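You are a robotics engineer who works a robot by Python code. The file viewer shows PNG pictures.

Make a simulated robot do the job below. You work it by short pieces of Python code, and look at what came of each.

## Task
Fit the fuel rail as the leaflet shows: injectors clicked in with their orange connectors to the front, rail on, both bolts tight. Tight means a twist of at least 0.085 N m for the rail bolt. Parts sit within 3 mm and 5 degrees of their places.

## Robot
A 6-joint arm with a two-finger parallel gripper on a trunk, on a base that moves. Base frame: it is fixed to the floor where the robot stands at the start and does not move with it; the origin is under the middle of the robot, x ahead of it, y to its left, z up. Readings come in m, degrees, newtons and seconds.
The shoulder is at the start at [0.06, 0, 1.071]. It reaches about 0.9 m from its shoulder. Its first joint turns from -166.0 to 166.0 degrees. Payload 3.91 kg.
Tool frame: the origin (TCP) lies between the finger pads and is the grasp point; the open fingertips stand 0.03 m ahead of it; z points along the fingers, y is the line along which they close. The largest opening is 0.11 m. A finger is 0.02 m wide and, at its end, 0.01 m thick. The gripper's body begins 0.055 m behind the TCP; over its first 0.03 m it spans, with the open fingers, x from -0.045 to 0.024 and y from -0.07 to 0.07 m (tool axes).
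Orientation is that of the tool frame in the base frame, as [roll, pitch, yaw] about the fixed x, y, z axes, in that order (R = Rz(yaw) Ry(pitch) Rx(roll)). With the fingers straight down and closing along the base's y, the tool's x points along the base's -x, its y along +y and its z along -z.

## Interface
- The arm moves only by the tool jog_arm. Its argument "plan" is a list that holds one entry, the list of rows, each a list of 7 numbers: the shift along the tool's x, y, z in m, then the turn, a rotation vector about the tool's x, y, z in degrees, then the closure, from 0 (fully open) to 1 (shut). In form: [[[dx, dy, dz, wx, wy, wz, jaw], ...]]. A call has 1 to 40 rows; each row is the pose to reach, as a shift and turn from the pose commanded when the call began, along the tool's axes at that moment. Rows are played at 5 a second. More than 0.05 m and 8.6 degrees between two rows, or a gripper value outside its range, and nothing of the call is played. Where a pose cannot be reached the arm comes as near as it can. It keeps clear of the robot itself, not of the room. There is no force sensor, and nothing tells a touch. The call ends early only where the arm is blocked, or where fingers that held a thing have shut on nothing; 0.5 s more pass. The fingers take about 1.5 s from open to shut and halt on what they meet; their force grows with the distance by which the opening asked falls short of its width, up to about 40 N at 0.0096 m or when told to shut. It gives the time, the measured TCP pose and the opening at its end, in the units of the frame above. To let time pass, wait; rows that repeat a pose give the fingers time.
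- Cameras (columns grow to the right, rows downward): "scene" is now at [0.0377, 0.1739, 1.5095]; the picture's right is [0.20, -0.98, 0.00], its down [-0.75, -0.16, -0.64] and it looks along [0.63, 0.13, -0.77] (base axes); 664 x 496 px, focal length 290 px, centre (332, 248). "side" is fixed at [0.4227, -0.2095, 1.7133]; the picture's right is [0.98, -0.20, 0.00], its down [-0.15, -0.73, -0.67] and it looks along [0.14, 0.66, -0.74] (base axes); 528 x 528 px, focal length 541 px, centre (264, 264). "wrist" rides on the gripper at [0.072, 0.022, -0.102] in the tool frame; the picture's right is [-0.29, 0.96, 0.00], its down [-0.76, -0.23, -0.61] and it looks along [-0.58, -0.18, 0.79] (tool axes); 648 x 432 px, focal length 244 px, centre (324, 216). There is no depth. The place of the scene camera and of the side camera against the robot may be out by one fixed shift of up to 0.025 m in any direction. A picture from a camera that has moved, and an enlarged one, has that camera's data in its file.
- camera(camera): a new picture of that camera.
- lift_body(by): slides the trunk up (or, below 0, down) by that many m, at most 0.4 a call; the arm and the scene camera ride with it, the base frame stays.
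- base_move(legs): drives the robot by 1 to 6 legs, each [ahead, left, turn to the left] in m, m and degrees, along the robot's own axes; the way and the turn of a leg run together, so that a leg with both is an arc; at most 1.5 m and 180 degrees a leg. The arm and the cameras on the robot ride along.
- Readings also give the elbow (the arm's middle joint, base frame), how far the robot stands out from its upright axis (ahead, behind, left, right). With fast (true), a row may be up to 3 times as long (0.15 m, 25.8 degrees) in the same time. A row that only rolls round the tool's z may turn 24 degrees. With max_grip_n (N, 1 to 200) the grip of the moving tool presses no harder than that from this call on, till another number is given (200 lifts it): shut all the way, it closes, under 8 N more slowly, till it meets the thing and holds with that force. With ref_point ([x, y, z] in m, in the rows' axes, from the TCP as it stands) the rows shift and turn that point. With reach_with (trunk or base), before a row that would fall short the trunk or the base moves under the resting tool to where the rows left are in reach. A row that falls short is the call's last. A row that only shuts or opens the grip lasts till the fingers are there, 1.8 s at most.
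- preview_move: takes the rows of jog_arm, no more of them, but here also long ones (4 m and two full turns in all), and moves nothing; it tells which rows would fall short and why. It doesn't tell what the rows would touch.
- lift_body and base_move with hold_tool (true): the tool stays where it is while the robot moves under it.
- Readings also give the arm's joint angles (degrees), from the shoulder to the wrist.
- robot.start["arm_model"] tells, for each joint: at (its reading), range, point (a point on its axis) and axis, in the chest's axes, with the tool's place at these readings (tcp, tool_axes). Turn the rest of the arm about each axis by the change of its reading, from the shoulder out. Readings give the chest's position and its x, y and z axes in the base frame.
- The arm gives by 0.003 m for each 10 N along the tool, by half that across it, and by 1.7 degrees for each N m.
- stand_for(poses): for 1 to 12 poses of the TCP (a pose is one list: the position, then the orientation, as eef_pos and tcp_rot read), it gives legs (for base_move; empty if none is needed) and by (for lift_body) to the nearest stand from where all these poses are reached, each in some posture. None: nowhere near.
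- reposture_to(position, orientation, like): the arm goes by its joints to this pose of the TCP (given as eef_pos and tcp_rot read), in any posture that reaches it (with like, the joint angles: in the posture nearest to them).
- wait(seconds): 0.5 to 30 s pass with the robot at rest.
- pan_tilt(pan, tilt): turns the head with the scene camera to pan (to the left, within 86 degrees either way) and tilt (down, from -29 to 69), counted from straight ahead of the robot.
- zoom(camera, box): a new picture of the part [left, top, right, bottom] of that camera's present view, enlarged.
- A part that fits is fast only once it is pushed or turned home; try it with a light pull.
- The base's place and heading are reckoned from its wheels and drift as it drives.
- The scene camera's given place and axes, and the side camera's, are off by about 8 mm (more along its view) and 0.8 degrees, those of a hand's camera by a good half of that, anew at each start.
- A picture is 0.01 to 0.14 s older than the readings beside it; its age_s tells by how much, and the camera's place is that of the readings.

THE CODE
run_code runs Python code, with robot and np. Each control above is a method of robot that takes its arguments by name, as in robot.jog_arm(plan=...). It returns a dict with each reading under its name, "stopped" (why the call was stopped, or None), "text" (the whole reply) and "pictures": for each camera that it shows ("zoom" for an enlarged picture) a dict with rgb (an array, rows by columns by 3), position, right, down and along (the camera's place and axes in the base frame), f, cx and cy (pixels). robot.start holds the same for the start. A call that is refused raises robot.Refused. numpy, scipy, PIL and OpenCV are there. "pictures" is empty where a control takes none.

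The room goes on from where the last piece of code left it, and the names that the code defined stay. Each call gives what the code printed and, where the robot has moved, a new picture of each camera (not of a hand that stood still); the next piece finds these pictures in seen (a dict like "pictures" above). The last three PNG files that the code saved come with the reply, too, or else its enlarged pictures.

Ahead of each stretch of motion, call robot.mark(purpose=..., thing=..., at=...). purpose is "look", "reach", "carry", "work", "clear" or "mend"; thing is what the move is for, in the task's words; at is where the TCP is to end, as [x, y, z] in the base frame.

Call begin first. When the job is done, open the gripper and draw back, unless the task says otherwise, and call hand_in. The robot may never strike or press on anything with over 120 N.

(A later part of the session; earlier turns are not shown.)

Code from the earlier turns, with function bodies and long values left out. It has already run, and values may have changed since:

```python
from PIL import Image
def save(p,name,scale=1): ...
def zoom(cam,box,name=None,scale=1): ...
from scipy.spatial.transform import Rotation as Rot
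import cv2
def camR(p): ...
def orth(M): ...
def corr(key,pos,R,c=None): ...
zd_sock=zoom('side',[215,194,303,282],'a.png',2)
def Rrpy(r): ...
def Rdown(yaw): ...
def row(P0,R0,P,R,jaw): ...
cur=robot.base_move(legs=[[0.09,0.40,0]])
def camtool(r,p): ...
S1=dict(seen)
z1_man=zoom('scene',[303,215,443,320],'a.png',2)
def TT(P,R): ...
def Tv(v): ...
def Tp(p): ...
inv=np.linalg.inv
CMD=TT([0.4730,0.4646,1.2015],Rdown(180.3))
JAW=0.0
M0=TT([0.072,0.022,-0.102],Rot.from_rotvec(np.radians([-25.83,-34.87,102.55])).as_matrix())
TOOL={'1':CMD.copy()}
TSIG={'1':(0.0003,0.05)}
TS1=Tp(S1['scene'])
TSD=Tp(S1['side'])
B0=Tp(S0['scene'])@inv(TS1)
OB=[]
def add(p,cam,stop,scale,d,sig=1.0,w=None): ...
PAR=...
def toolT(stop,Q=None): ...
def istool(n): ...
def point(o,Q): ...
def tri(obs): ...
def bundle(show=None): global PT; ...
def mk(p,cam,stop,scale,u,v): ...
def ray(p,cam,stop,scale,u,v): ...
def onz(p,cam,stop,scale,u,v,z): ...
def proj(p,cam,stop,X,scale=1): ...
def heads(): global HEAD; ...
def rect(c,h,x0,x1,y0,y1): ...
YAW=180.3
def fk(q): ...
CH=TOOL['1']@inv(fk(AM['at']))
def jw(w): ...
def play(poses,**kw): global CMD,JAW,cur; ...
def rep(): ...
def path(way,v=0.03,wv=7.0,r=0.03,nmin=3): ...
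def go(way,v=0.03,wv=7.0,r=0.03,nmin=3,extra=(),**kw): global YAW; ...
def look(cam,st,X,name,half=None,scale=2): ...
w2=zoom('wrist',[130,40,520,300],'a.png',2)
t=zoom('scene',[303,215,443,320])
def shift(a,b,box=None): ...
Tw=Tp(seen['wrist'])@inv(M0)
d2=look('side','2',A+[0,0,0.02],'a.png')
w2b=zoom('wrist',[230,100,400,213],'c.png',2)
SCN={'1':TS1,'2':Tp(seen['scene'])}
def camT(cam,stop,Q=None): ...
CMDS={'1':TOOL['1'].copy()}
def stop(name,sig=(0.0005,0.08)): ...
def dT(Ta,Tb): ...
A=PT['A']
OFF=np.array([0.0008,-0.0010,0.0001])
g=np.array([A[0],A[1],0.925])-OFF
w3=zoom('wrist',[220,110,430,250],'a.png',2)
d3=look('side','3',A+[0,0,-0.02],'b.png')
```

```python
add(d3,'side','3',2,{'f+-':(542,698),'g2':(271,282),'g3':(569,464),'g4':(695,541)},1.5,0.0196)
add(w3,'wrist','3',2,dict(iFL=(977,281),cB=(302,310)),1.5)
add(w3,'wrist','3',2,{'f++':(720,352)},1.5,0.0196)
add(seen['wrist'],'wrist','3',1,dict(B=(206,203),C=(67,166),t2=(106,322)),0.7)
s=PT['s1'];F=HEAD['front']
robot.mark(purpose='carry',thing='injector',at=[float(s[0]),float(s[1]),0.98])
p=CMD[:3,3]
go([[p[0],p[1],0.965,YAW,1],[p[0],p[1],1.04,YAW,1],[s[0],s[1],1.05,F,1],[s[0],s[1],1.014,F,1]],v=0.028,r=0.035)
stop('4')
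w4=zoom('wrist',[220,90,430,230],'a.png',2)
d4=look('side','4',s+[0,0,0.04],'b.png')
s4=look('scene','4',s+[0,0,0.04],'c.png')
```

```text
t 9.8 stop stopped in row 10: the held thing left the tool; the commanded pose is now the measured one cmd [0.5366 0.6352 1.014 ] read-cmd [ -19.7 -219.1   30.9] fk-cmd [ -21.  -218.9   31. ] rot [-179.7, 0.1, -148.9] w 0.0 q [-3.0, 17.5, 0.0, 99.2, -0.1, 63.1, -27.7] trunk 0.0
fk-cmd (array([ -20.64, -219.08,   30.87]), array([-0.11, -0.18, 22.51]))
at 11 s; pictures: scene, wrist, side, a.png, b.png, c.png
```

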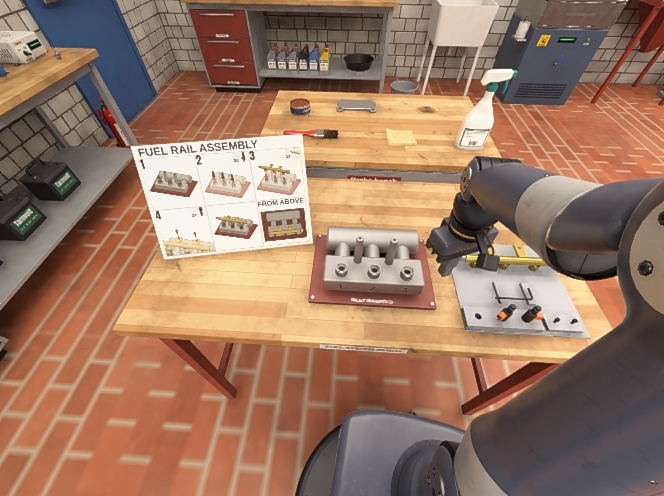

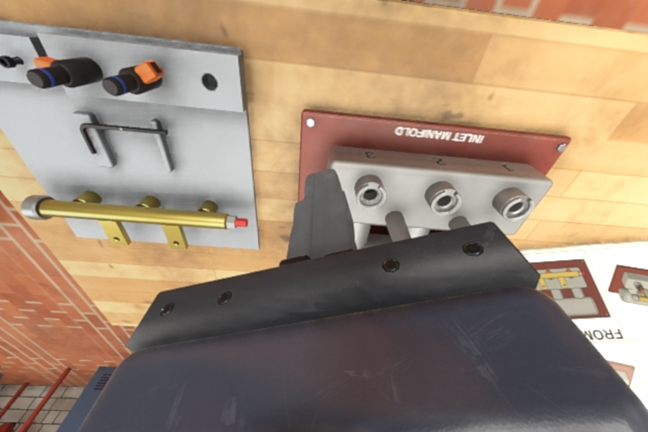

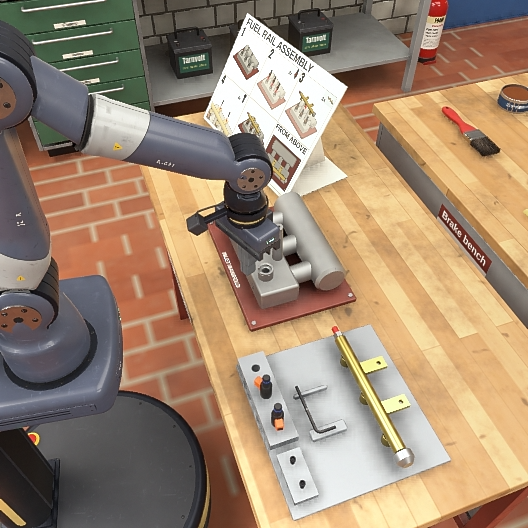

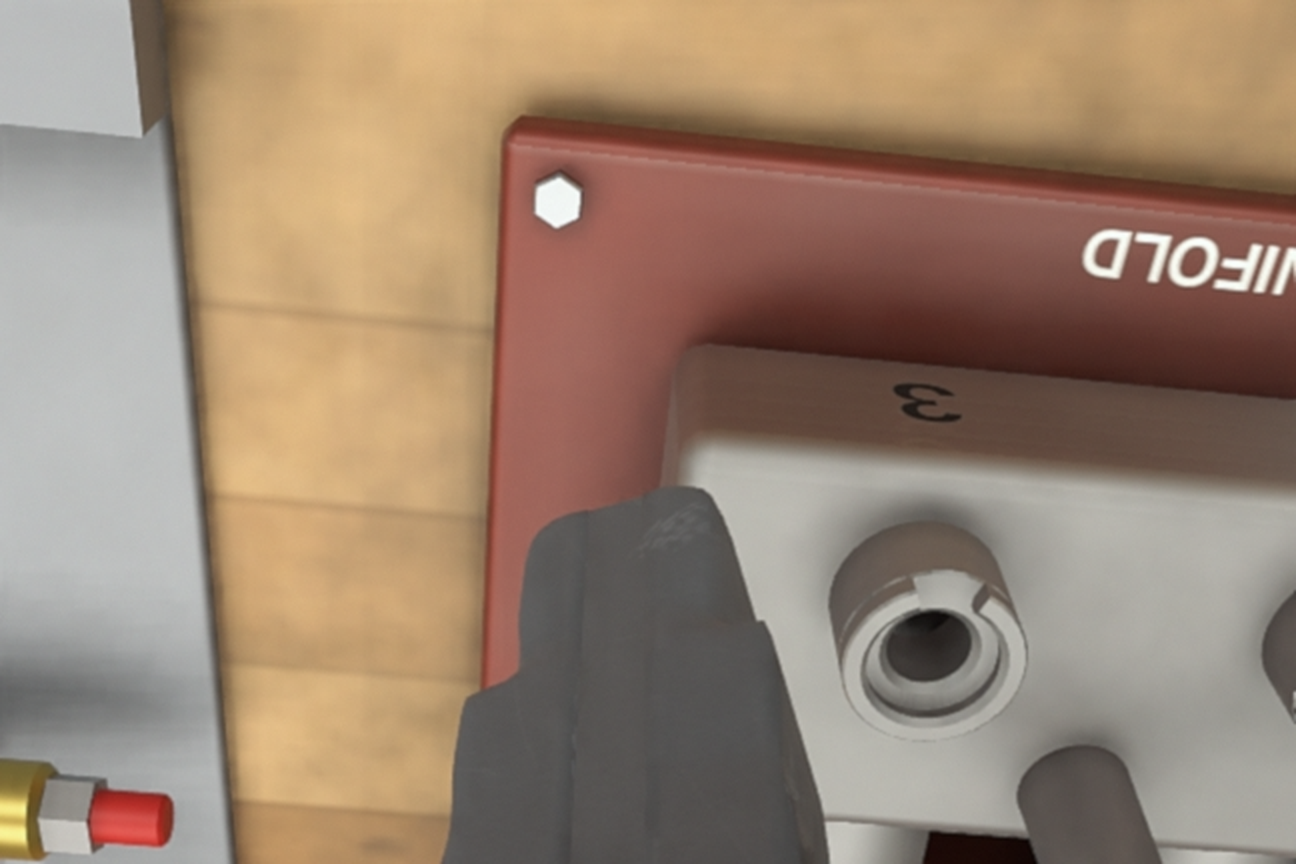

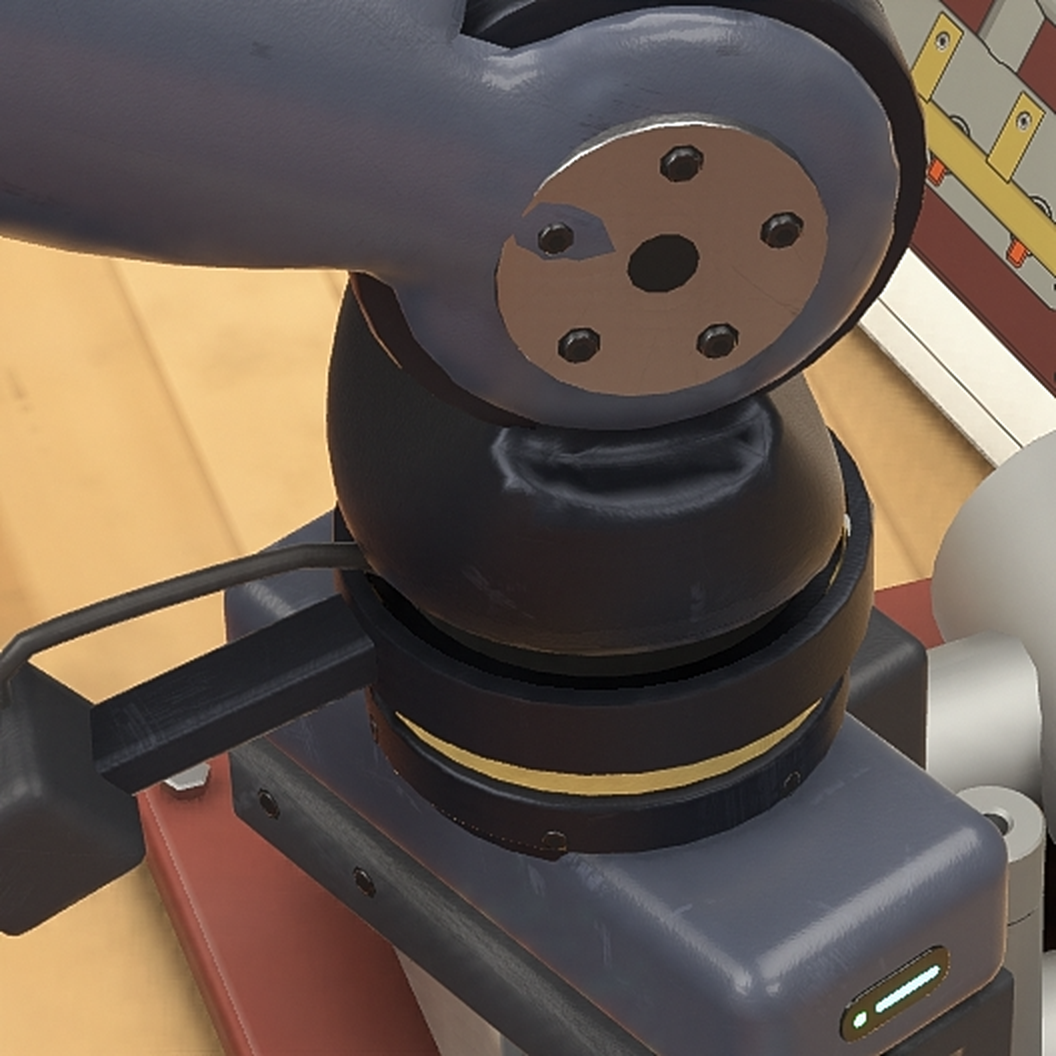

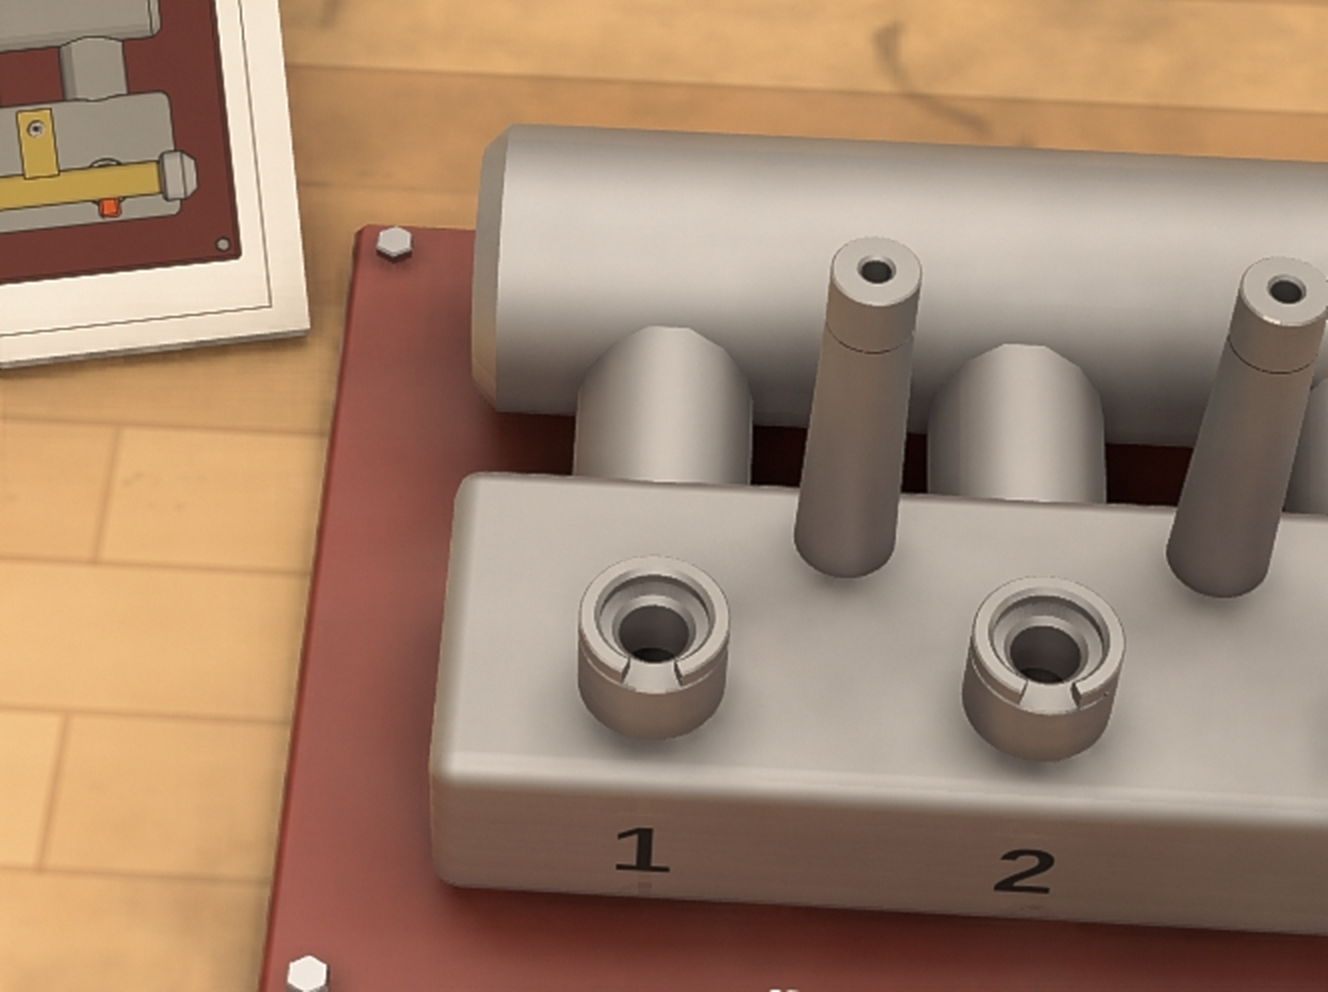

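```python
print(cur['text'])
S4={c:robot.camera(camera=c)['pictures'][c] for c in ('scene','side','wrist')}
def orange(p):
    a=np.asarray(p['rgb']).astype(np.uint8);h=cv2.cvtColor(a,cv2.COLOR_RGB2HSV)
    m=((h[...,0]>6)&(h[...,0]<16)&(h[...,1]>185)&(h[...,2]>130)).astype(np.uint8)
    n,l,st,c=cv2.connectedComponentsWithStats(m);return [(tuple(np.round(c[i])),st[i,4]) for i in range(1,n) if st[i,4]>=2]
for c in S4: print(c,orange(S4[c]))
save(S4['scene'],'a.png',2);save(S4['side'],'b.png',2)
d=np.abs(S4['scene']['rgb'].astype(int)-S1['scene']['rgb'].astype(int))
save({'rgb':np.clip(d*3,0,255)},'c.png',2)
```

```text
t: 9.8
eef_pos: [0.5169, 0.4161, 1.0449]
tcp_rot: [-179.7, 0.1, -148.9]
width: 0.0
joint angles: [-3.0, 17.5, 0.0, 99.2, -0.1, 63.1, -27.7]
elbow: [0.2258, 0.3994, 1.4264]
joints allow a turn about the tool's z of: [200.0, -140.0]
trunk travel left (down, up): [-0.511, 0.079]
robot x, y, heading: [0.0897, 0.3905, 0.5]
stands out: [0.477, 0.296, 0.296, 0.296]
chest position: [0.0882, 0.3957, 1.0704]
chest axes: [[1.0, 0.0052, -0.0004], [-0.0052, 1.0, -0.0007], [0.0004, 0.0007, 1.0]]
head pan, tilt: [11.7, 50.3]
stopped in row 10: the held thing left the tool; the commanded pose is now the measured one
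scene [((np.float64(544.0), np.float64(40.0)), np.int32(4)), ((np.float64(326.0), np.float64(50.0)), np.int32(6)), ((np.float64(500.0), np.float64(317.0)), np.int32(2)), ((np.float64(538.0), np.float64(317.0)), np.int32(8))]
side [((np.float64(433.0), np.float64(16.0)), np.int32(3)), ((np.float64(440.0), np.float64(16.0)), np.int32(2)), ((np.float64(257.0), np.float64(384.0)), np.int32(8)), ((np.float64(33.0), np.float64(436.0)), np.int32(11))]
wrist [((np.float64(45.0), np.float64(60.0)), np.int32(30)), ((np.float64(152.0), np.float64(69.0)), np.int32(48)), ((np.float64(152.0), np.float64(78.0)), np.int32(3))]
at 11 s; pictures: a.png, b.png, c.png
```

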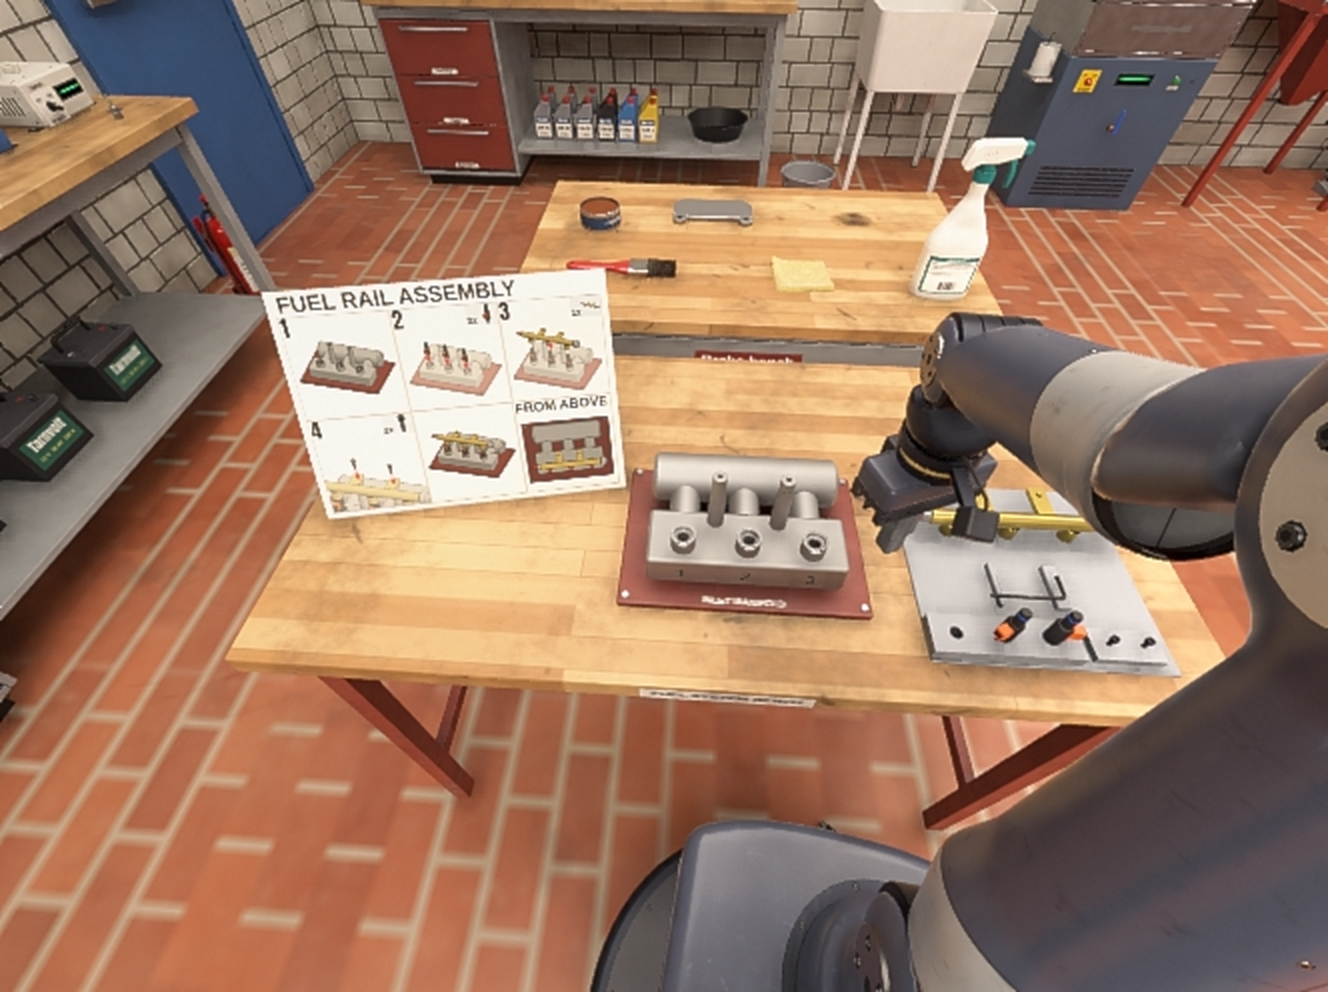

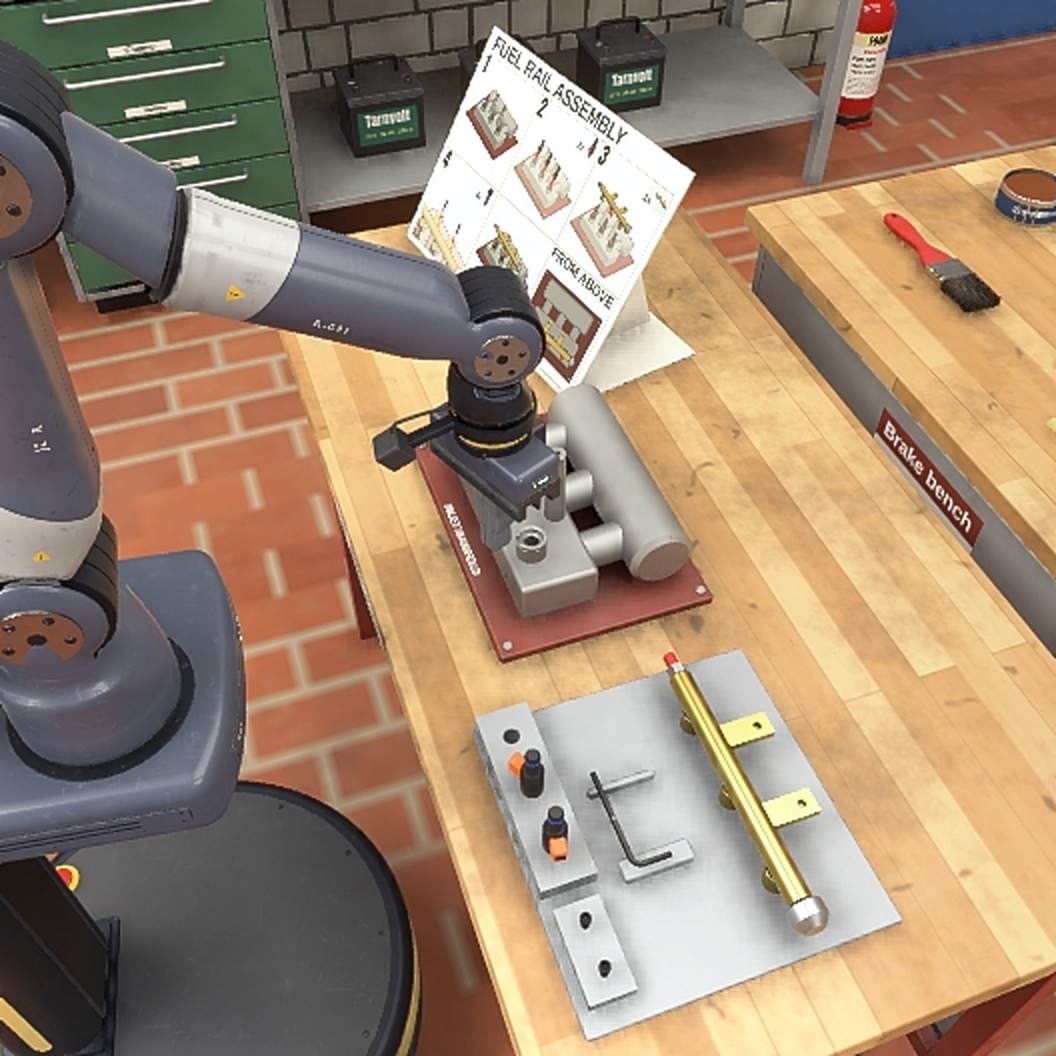

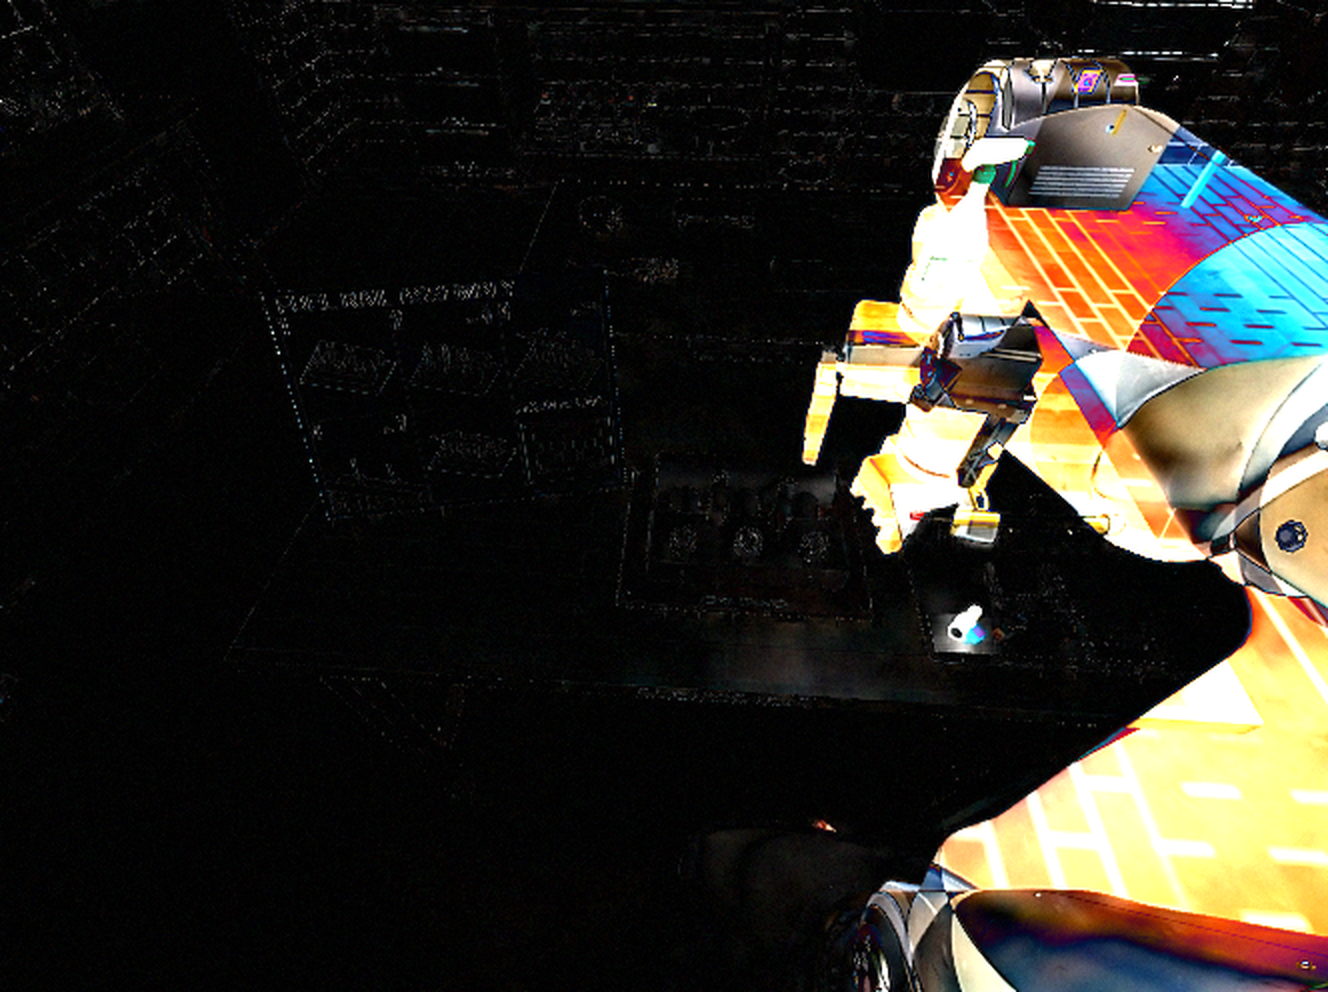

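```python
zf=zoom('scene',[357,370,468,453],'a.png',2)
print(onz(S4['scene'],'scene','4',1,412,412,0.01))
zoom('side',[130,340,290,500],'b.png',2)
```

```text
[0.4652 0.2649 0.01  ]
at 11 s; pictures: a.png, b.png
```

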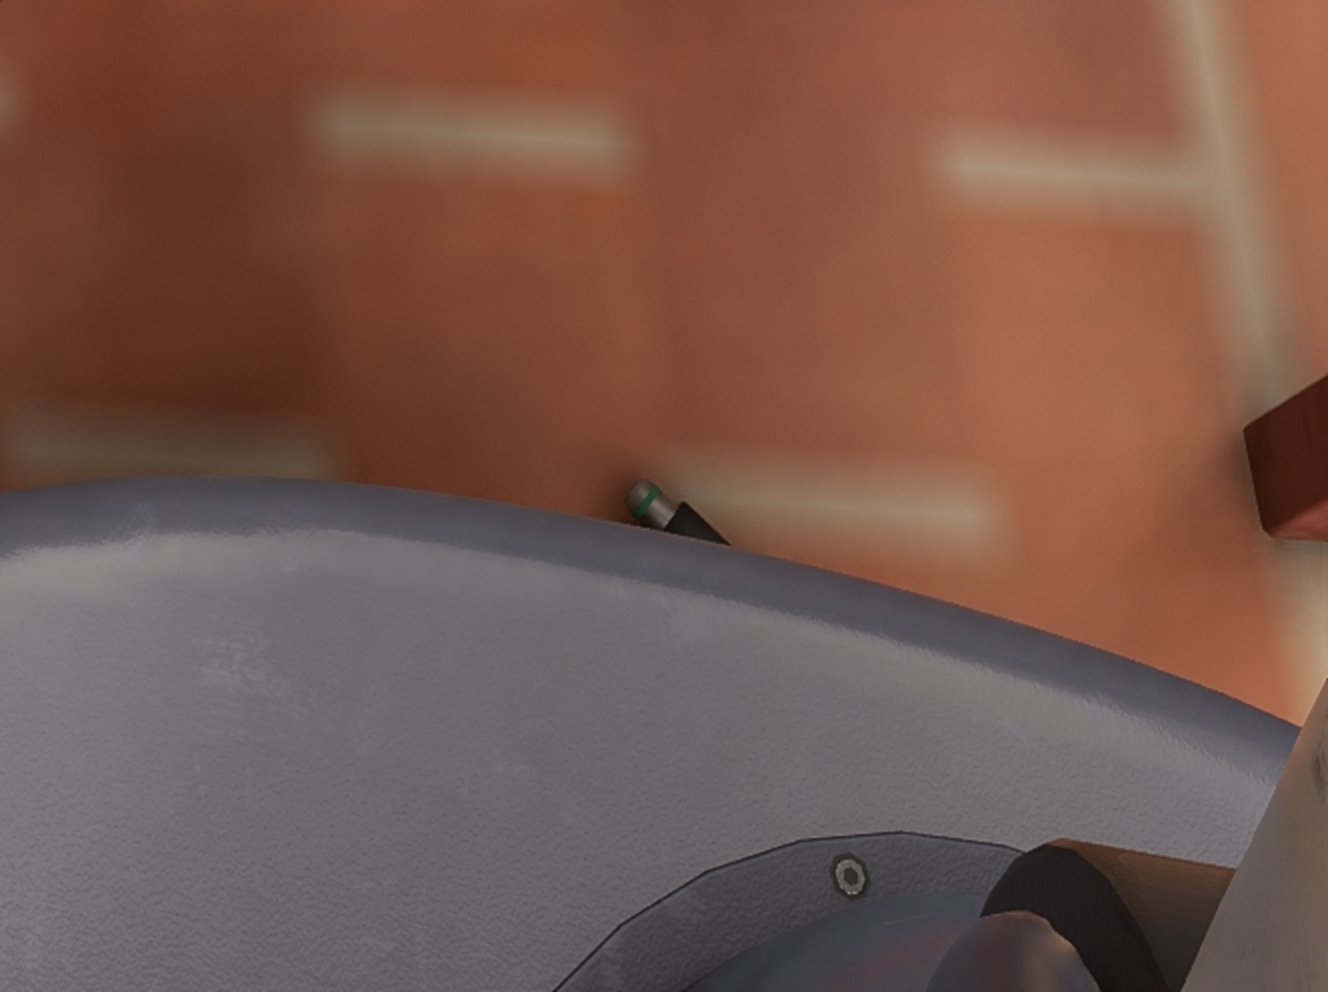

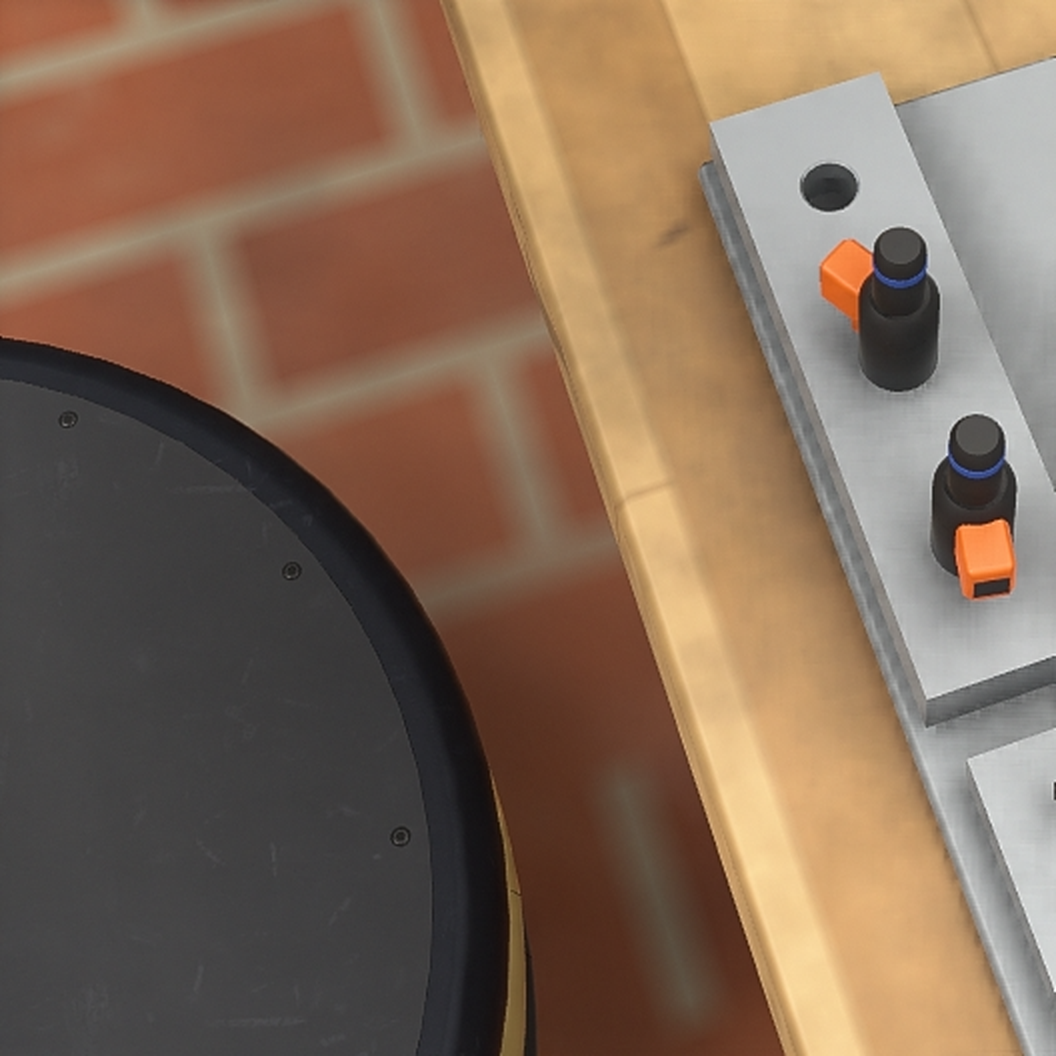

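```python
CMD=TOOL['4'].copy();CMDS['4']=CMD.copy();JAW=1.0
YAW=np.degrees(np.arctan2(CMD[1,0],CMD[0,0]))%360;print(CMD,YAW)
w4b=zoom('wrist',[340,110,580,270],'a.png',2)
w4c=zoom('wrist',[0,20,270,200],'b.png',2)
print(onz(zf,'scene','4',2,634,490,0.0105),onz(zf,'scene','4',2,672,518,0.0105))
```

```text
[[-0.8567 -0.5159  0.0034  0.5159]
 [-0.5159  0.8567 -0.0012  0.4161]
 [-0.0023 -0.0028 -1.      1.0449]
 [ 0.      0.      0.      1.    ]] 211.0548239185891
[0.4673 0.2743 0.0105] [0.4608 0.2596 0.0105]
at 11 s; pictures: a.png, b.png
```

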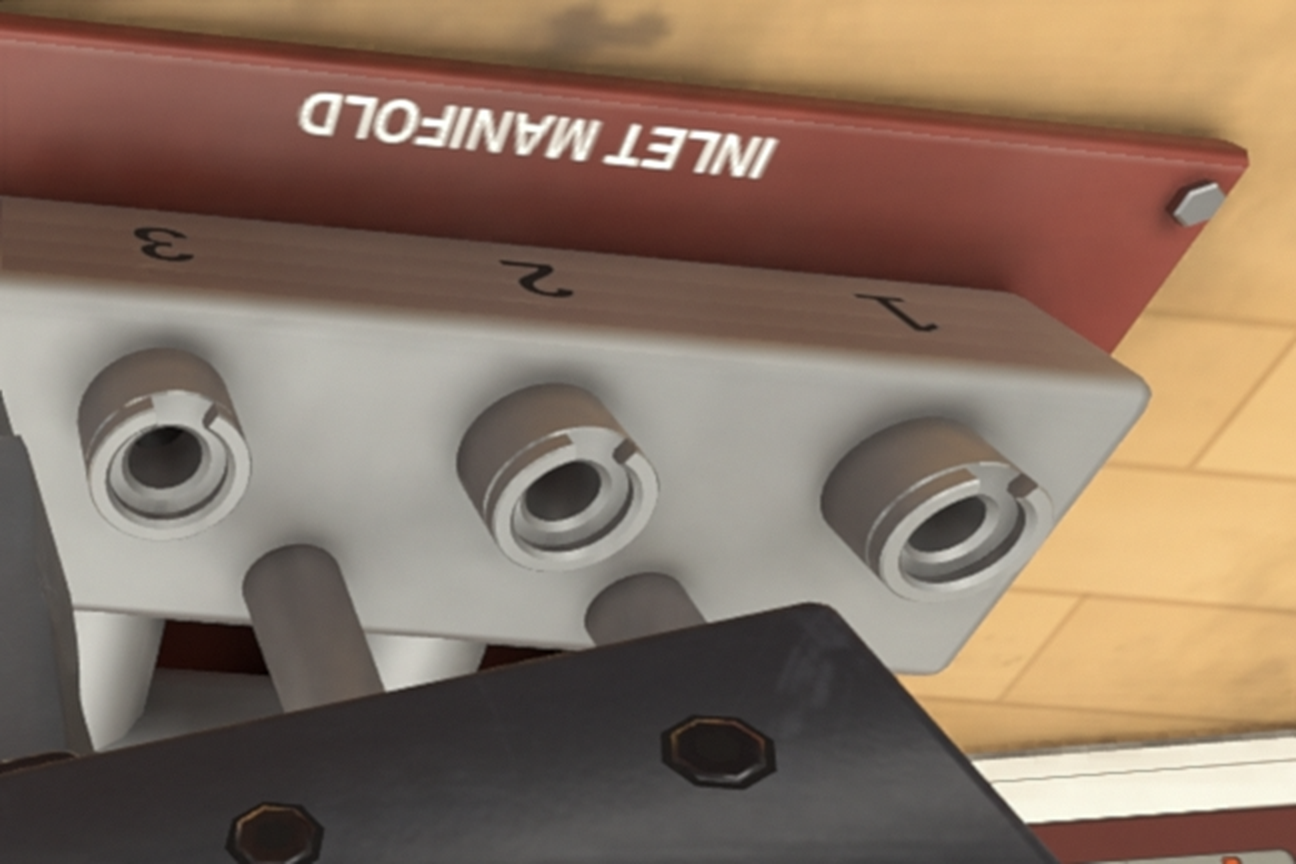

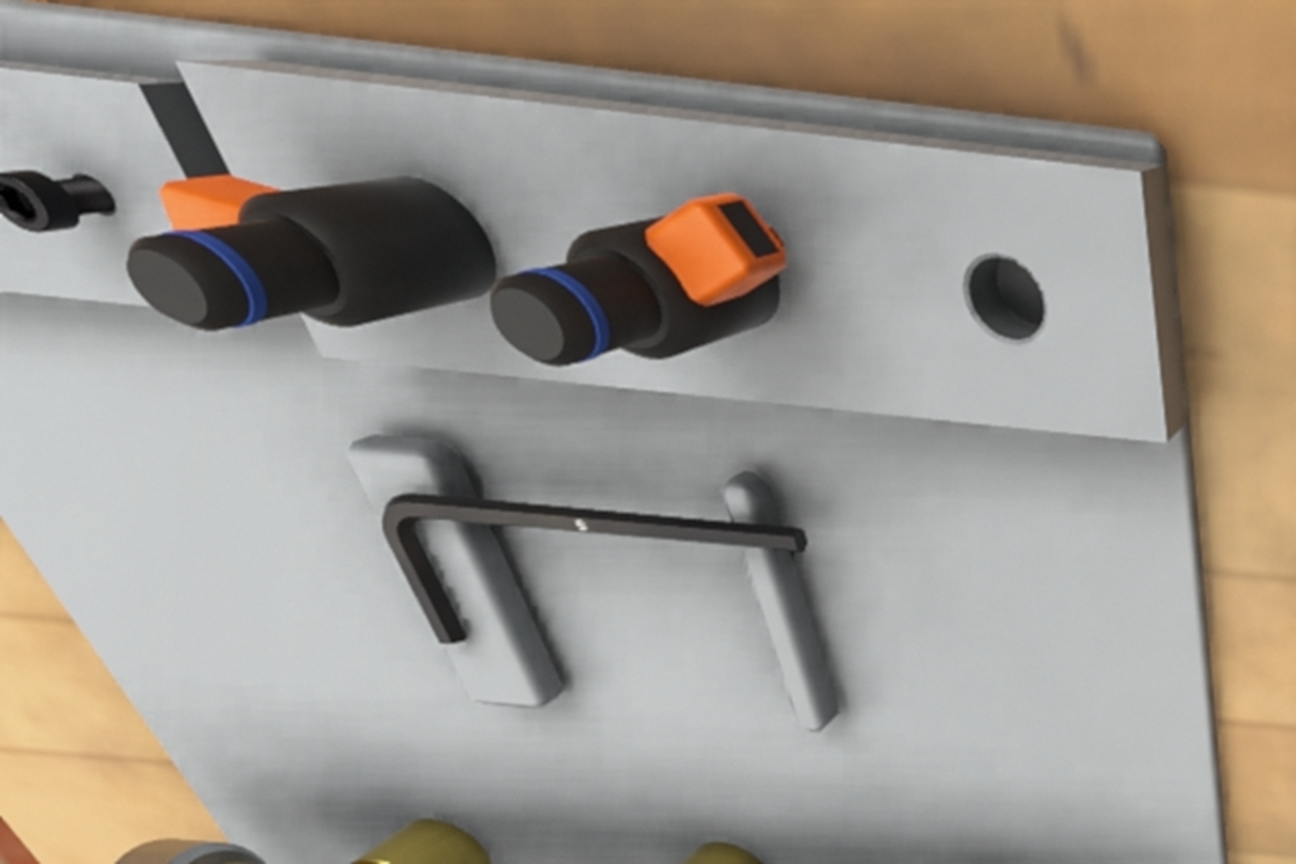

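```python
add(w4c,'wrist','4',2,dict(B=(528,323),C=(168,286),cB=(747,229),iFL=(1141,172),iBL=(1167,442),iFR=(176,62),bFL=(139,85),b1=(16,204)))
add(w4b,'wrist','4',2,dict(hFL=(1200,205)))
add(w4,'wrist','4',2,dict(hFR=(558,202)))
add(d4,'side','4',2,{'g1':(268,802),'g2':(364,881)},1.5,0)
add(s4,'scene','4',2,dict(p1=(876,270),p2=(1286,290),hFL=(307,972)))
OB[:]=[o for o in OB if not(o['n'] in('s1','s2','s3') and o['cam']=='wrist')]
bundle(['B','C','s1','s2','s3','p1','p2','cB'])
def circ(C,r,n=90,R=np.eye(3)):
    a=np.linspace(0,2*np.pi,n,endpoint=False);return np.asarray(C)+np.stack([r*np.cos(a),r*np.sin(a),0*a],1)@R.T
def overlay(p,cam,st,sets,name,scale=2,crop=None):
    im=cv2.resize(np.asarray(p['rgb']).astype(np.uint8),None,fx=scale,fy=scale,interpolation=cv2.INTER_CUBIC)
    cols=[(255,0,0),(0,255,0),(0,200,255),(255,0,255),(255,255,0)]
    for i,S in enumerate(sets):
        for u,v in np.atleast_2d(proj(p,cam,st,S,scale)):
            if abs(u)<1e4 and abs(v)<1e4: cv2.circle(im,(int(round((u-.5)*16)),int(round((v-.5)*16))),18,cols[i%5],-1,cv2.LINE_AA,4)
    if crop: im=im[crop[1]:crop[3],crop[0]:crop[2]]
    Image.fromarray(im).save(name)
def socks(): return [np.vstack([circ(PT[n]+[0,0,dz],r,40) for n in('s1','s2','s3')]) for r,dz in((0.0145,0),(0.0073,-0.006))]
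overlay(w4b,'wrist','4',socks(),'a.png');overlay(s4,'scene','4',socks(),'b.png');overlay(zd_sock,'side','1',socks(),'c.png')
```

```text
rms 0.8108641313973336
mount [-0.96 -0.09 -7.33] [0.13 0.18 0.08] sd [0.13 0.36 0.51] [0.07 0.05 0.05]
scene [-3.95 -6.9  -3.72] [-0.2   0.02 -0.23] sd [0.64 0.73 0.97] [0.06 0.05 0.05]
side [ -6.55 -16.23 -13.97] [-0.25 -0.13 -0.7 ] sd [1.28 0.94 1.46] [0.05 0.08 0.07]
base0 [-0.0007 -0.0017 -0.0005] [0.53 0.65 0.46]
pad [0.0097 0.0008 0.0301] [0.07 0.07 0.5 ]
scr [ 0.0235  0.0458  0.0251 -0.064 ] [0.21 0.11 0.08 0.56]
d1 [ 0.14 -0.3  -0.17] [ 0.03 -0.01  0.01] sd [0.26 0.28 0.28] [0.03 0.04 0.04]
d2 [-0.47  0.38  0.13] [ 0.01  0.   -0.  ] sd [0.28 0.28 0.3 ] [0.05 0.05 0.05]
d3 [-0.31 -0.01  0.5 ] [-0.06 -0.02  0.01] sd [0.3  0.29 0.36] [0.07 0.07 0.07]
d4 [-0.08 -0.05 -0.11] [-0.01  0.05  0.02] sd [0.26 0.27 0.26] [0.05 0.05 0.04]
PB [0.5147 0.2433 0.9404] [0.33 0.33 0.63]
PC [0.5228 0.189  0.9404] [0.36 0.39 0.63]
PcB [0.5002 0.2613 0.9065] [0.34 0.32 0.69]
Pp1 [0.582  0.6018 1.0067] [0.43 0.44 0.65]
Pp2 [0.594  0.5227 1.0066] [0.38 0.36 0.64]
Ps1 [0.5368 0.6351 0.9423] [0.46 0.5  0.68]
Ps2 [0.5486 0.5563 0.9425] [0.4  0.41 0.67]
Ps3 [0.5605 0.4774 0.9424] [0.36 0.35 0.67]
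res trFR scene 0 [-0.1061 -3.2633]
res A wrist 0 [1.362  2.8236]
res B wrist 0 [1.4361 2.5081]
res B scene 1 [ 4.0543 -0.6401]
res C scene 1 [ 4.2834 -0.1191]
at 11 s; pictures: a.png, b.png, c.png
```

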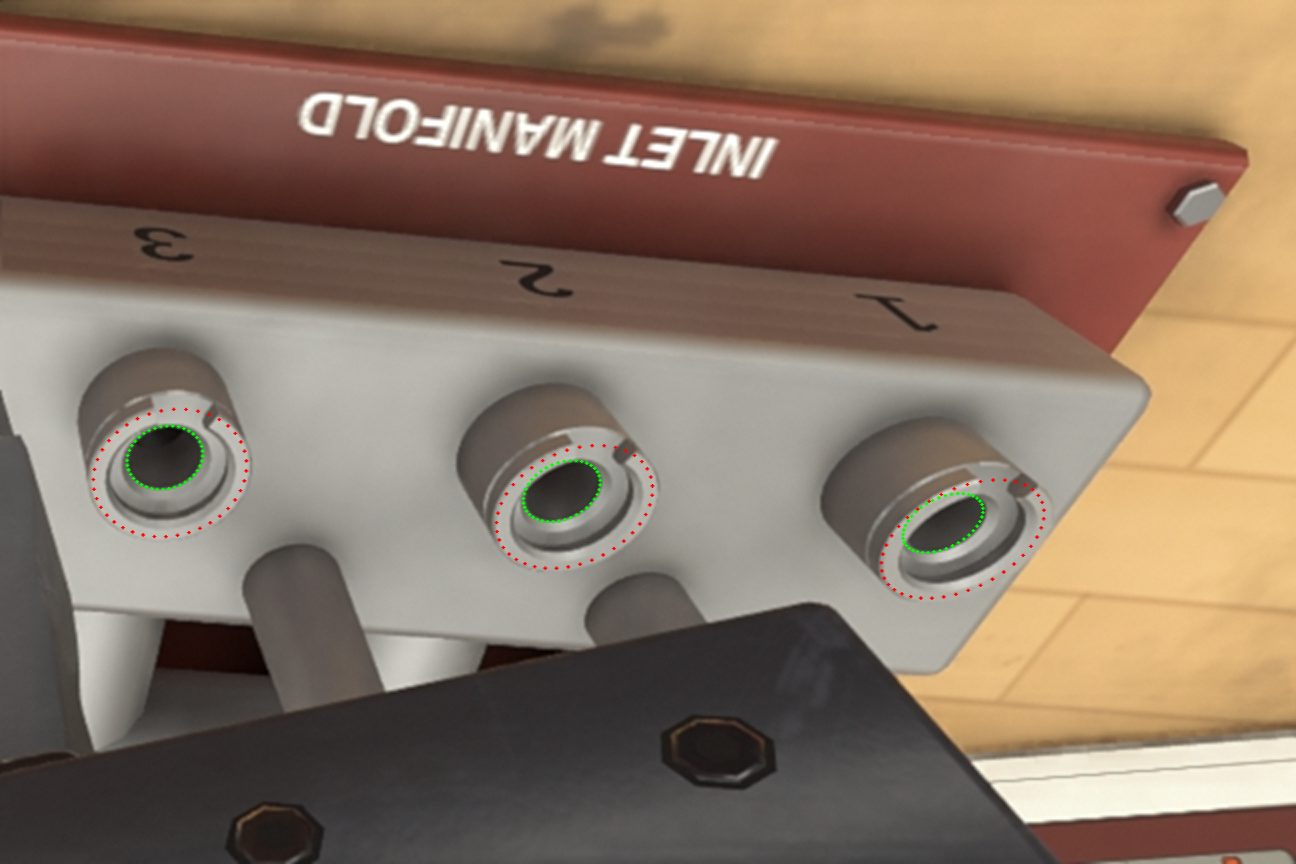

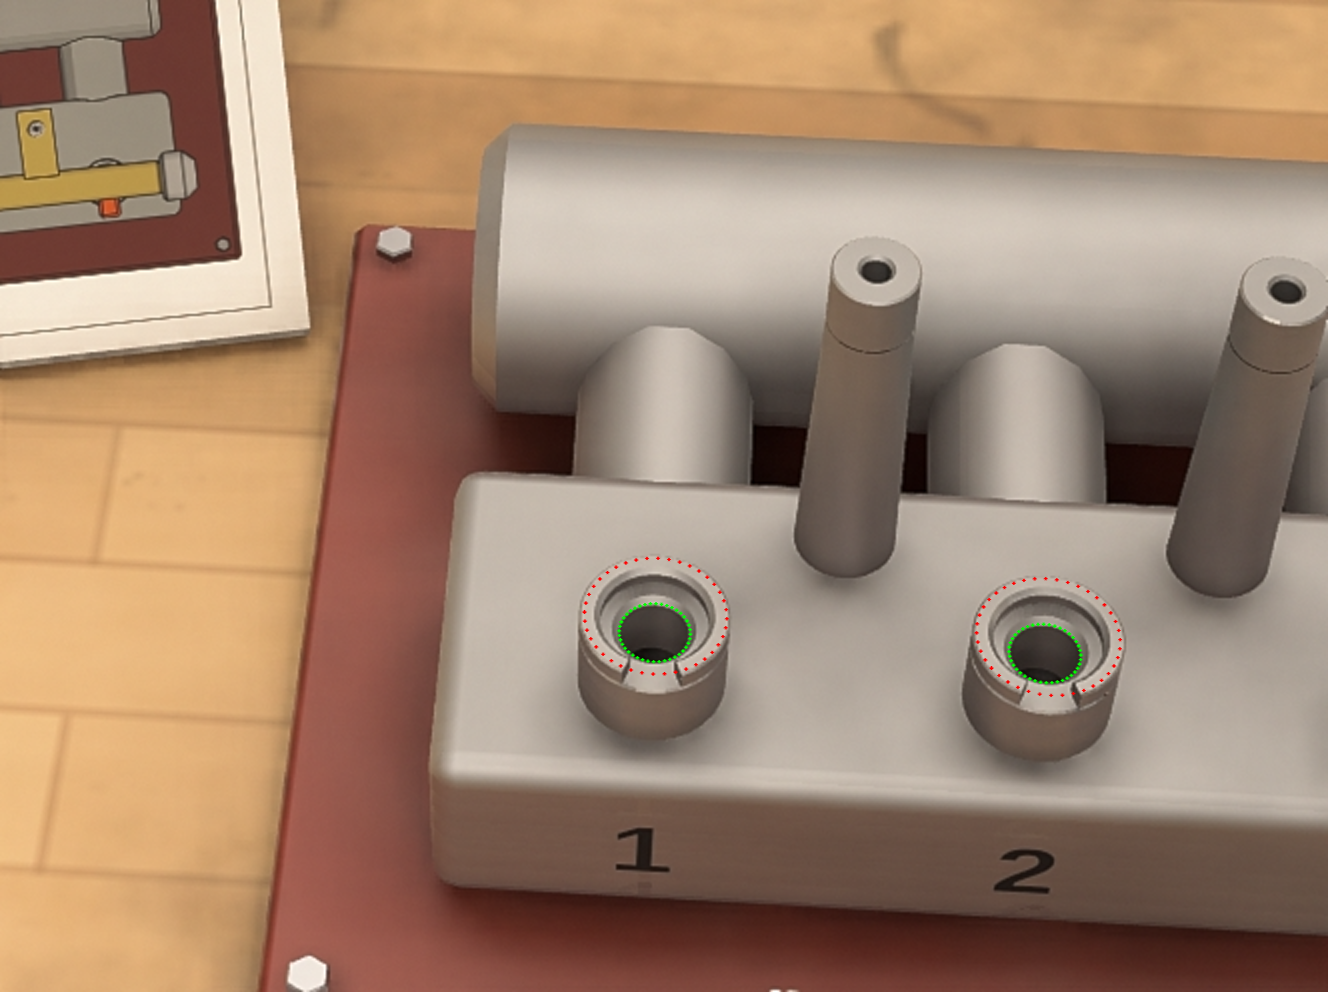

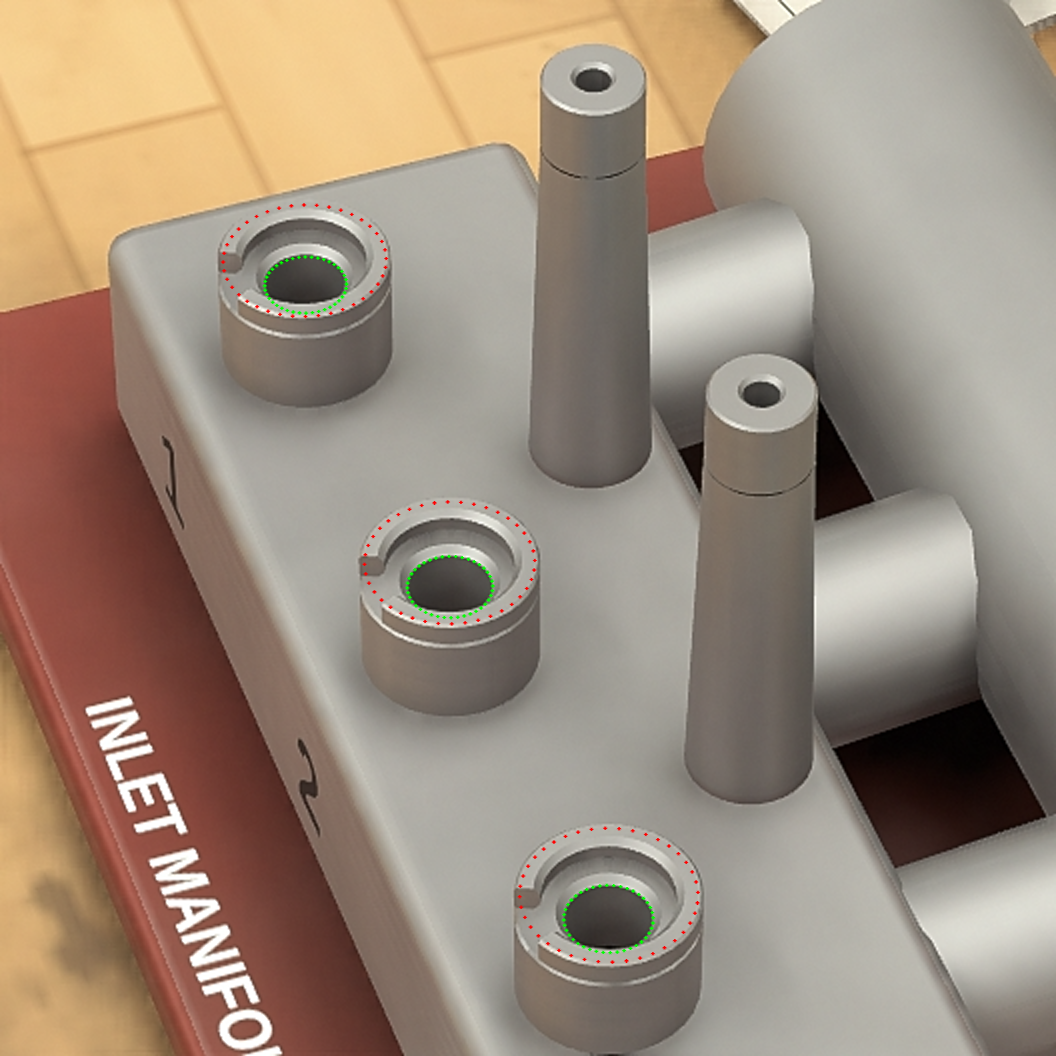

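```python
T3=toolT('3')
def intool(T,X): return (inv(T)@np.append(X,1))[:3]
c=tri([mk(w3,'wrist','3',2,566,305),mk(d3,'side','3',2,426.5,689)])
print('connector in tool',intool(T3,c)*1000, 'moved',(c-PT['cA'])*1000)
print('top in tool',intool(T3,onz(w3,'wrist','3',2,650,744,0.9404))*1000, (onz(w3,'wrist','3',2,650,744,0.9404)-PT['A'])*1000)
print('hole',onz(w4c,'wrist','4',2,1005,297,PT['iFL'][2]),PT['A'],T3[:3,3],PT['iFL'])
def injsets(T):
    """T: frame at the body's bottom, z up, x to the connector"""
    f=lambda X:X@T[:3,:3].T+T[:3,3]
    return [f(circ([0,0,0.057],0.0052,30)),f(circ([0,0,0.0345],0.0105,40)),f(circ([0,0,0],0.0105,40)),f(np.array([[0.0232,y,z] for y in(-.0045,.0045) for z in (.0195,.0265)])),f(circ([0,0,-0.016],0.0068,30))]
Ti=TT([T3[0,3],T3[1,3],PT['iFL'][2]],Rrpy([0,0,HEAD['A']]))
overlay(w3,'wrist','3',injsets(Ti),'a.png');overlay(d3,'side','3',injsets(Ti),'b.png')
```

```text
connector in tool [24.0111 -0.2088 18.0876] moved [-0.5225  0.4879  0.0938]
top in tool [  0.7886   0.4166 -16.4059] [-0.9327  0.9856  0.2201]
hole [0.5061 0.2974 0.8829] [0.5067 0.2977 0.9402] [0.5066 0.2989 0.924 ] [0.4775 0.3233 0.8829]
at 11 s; pictures: a.png, b.png
```

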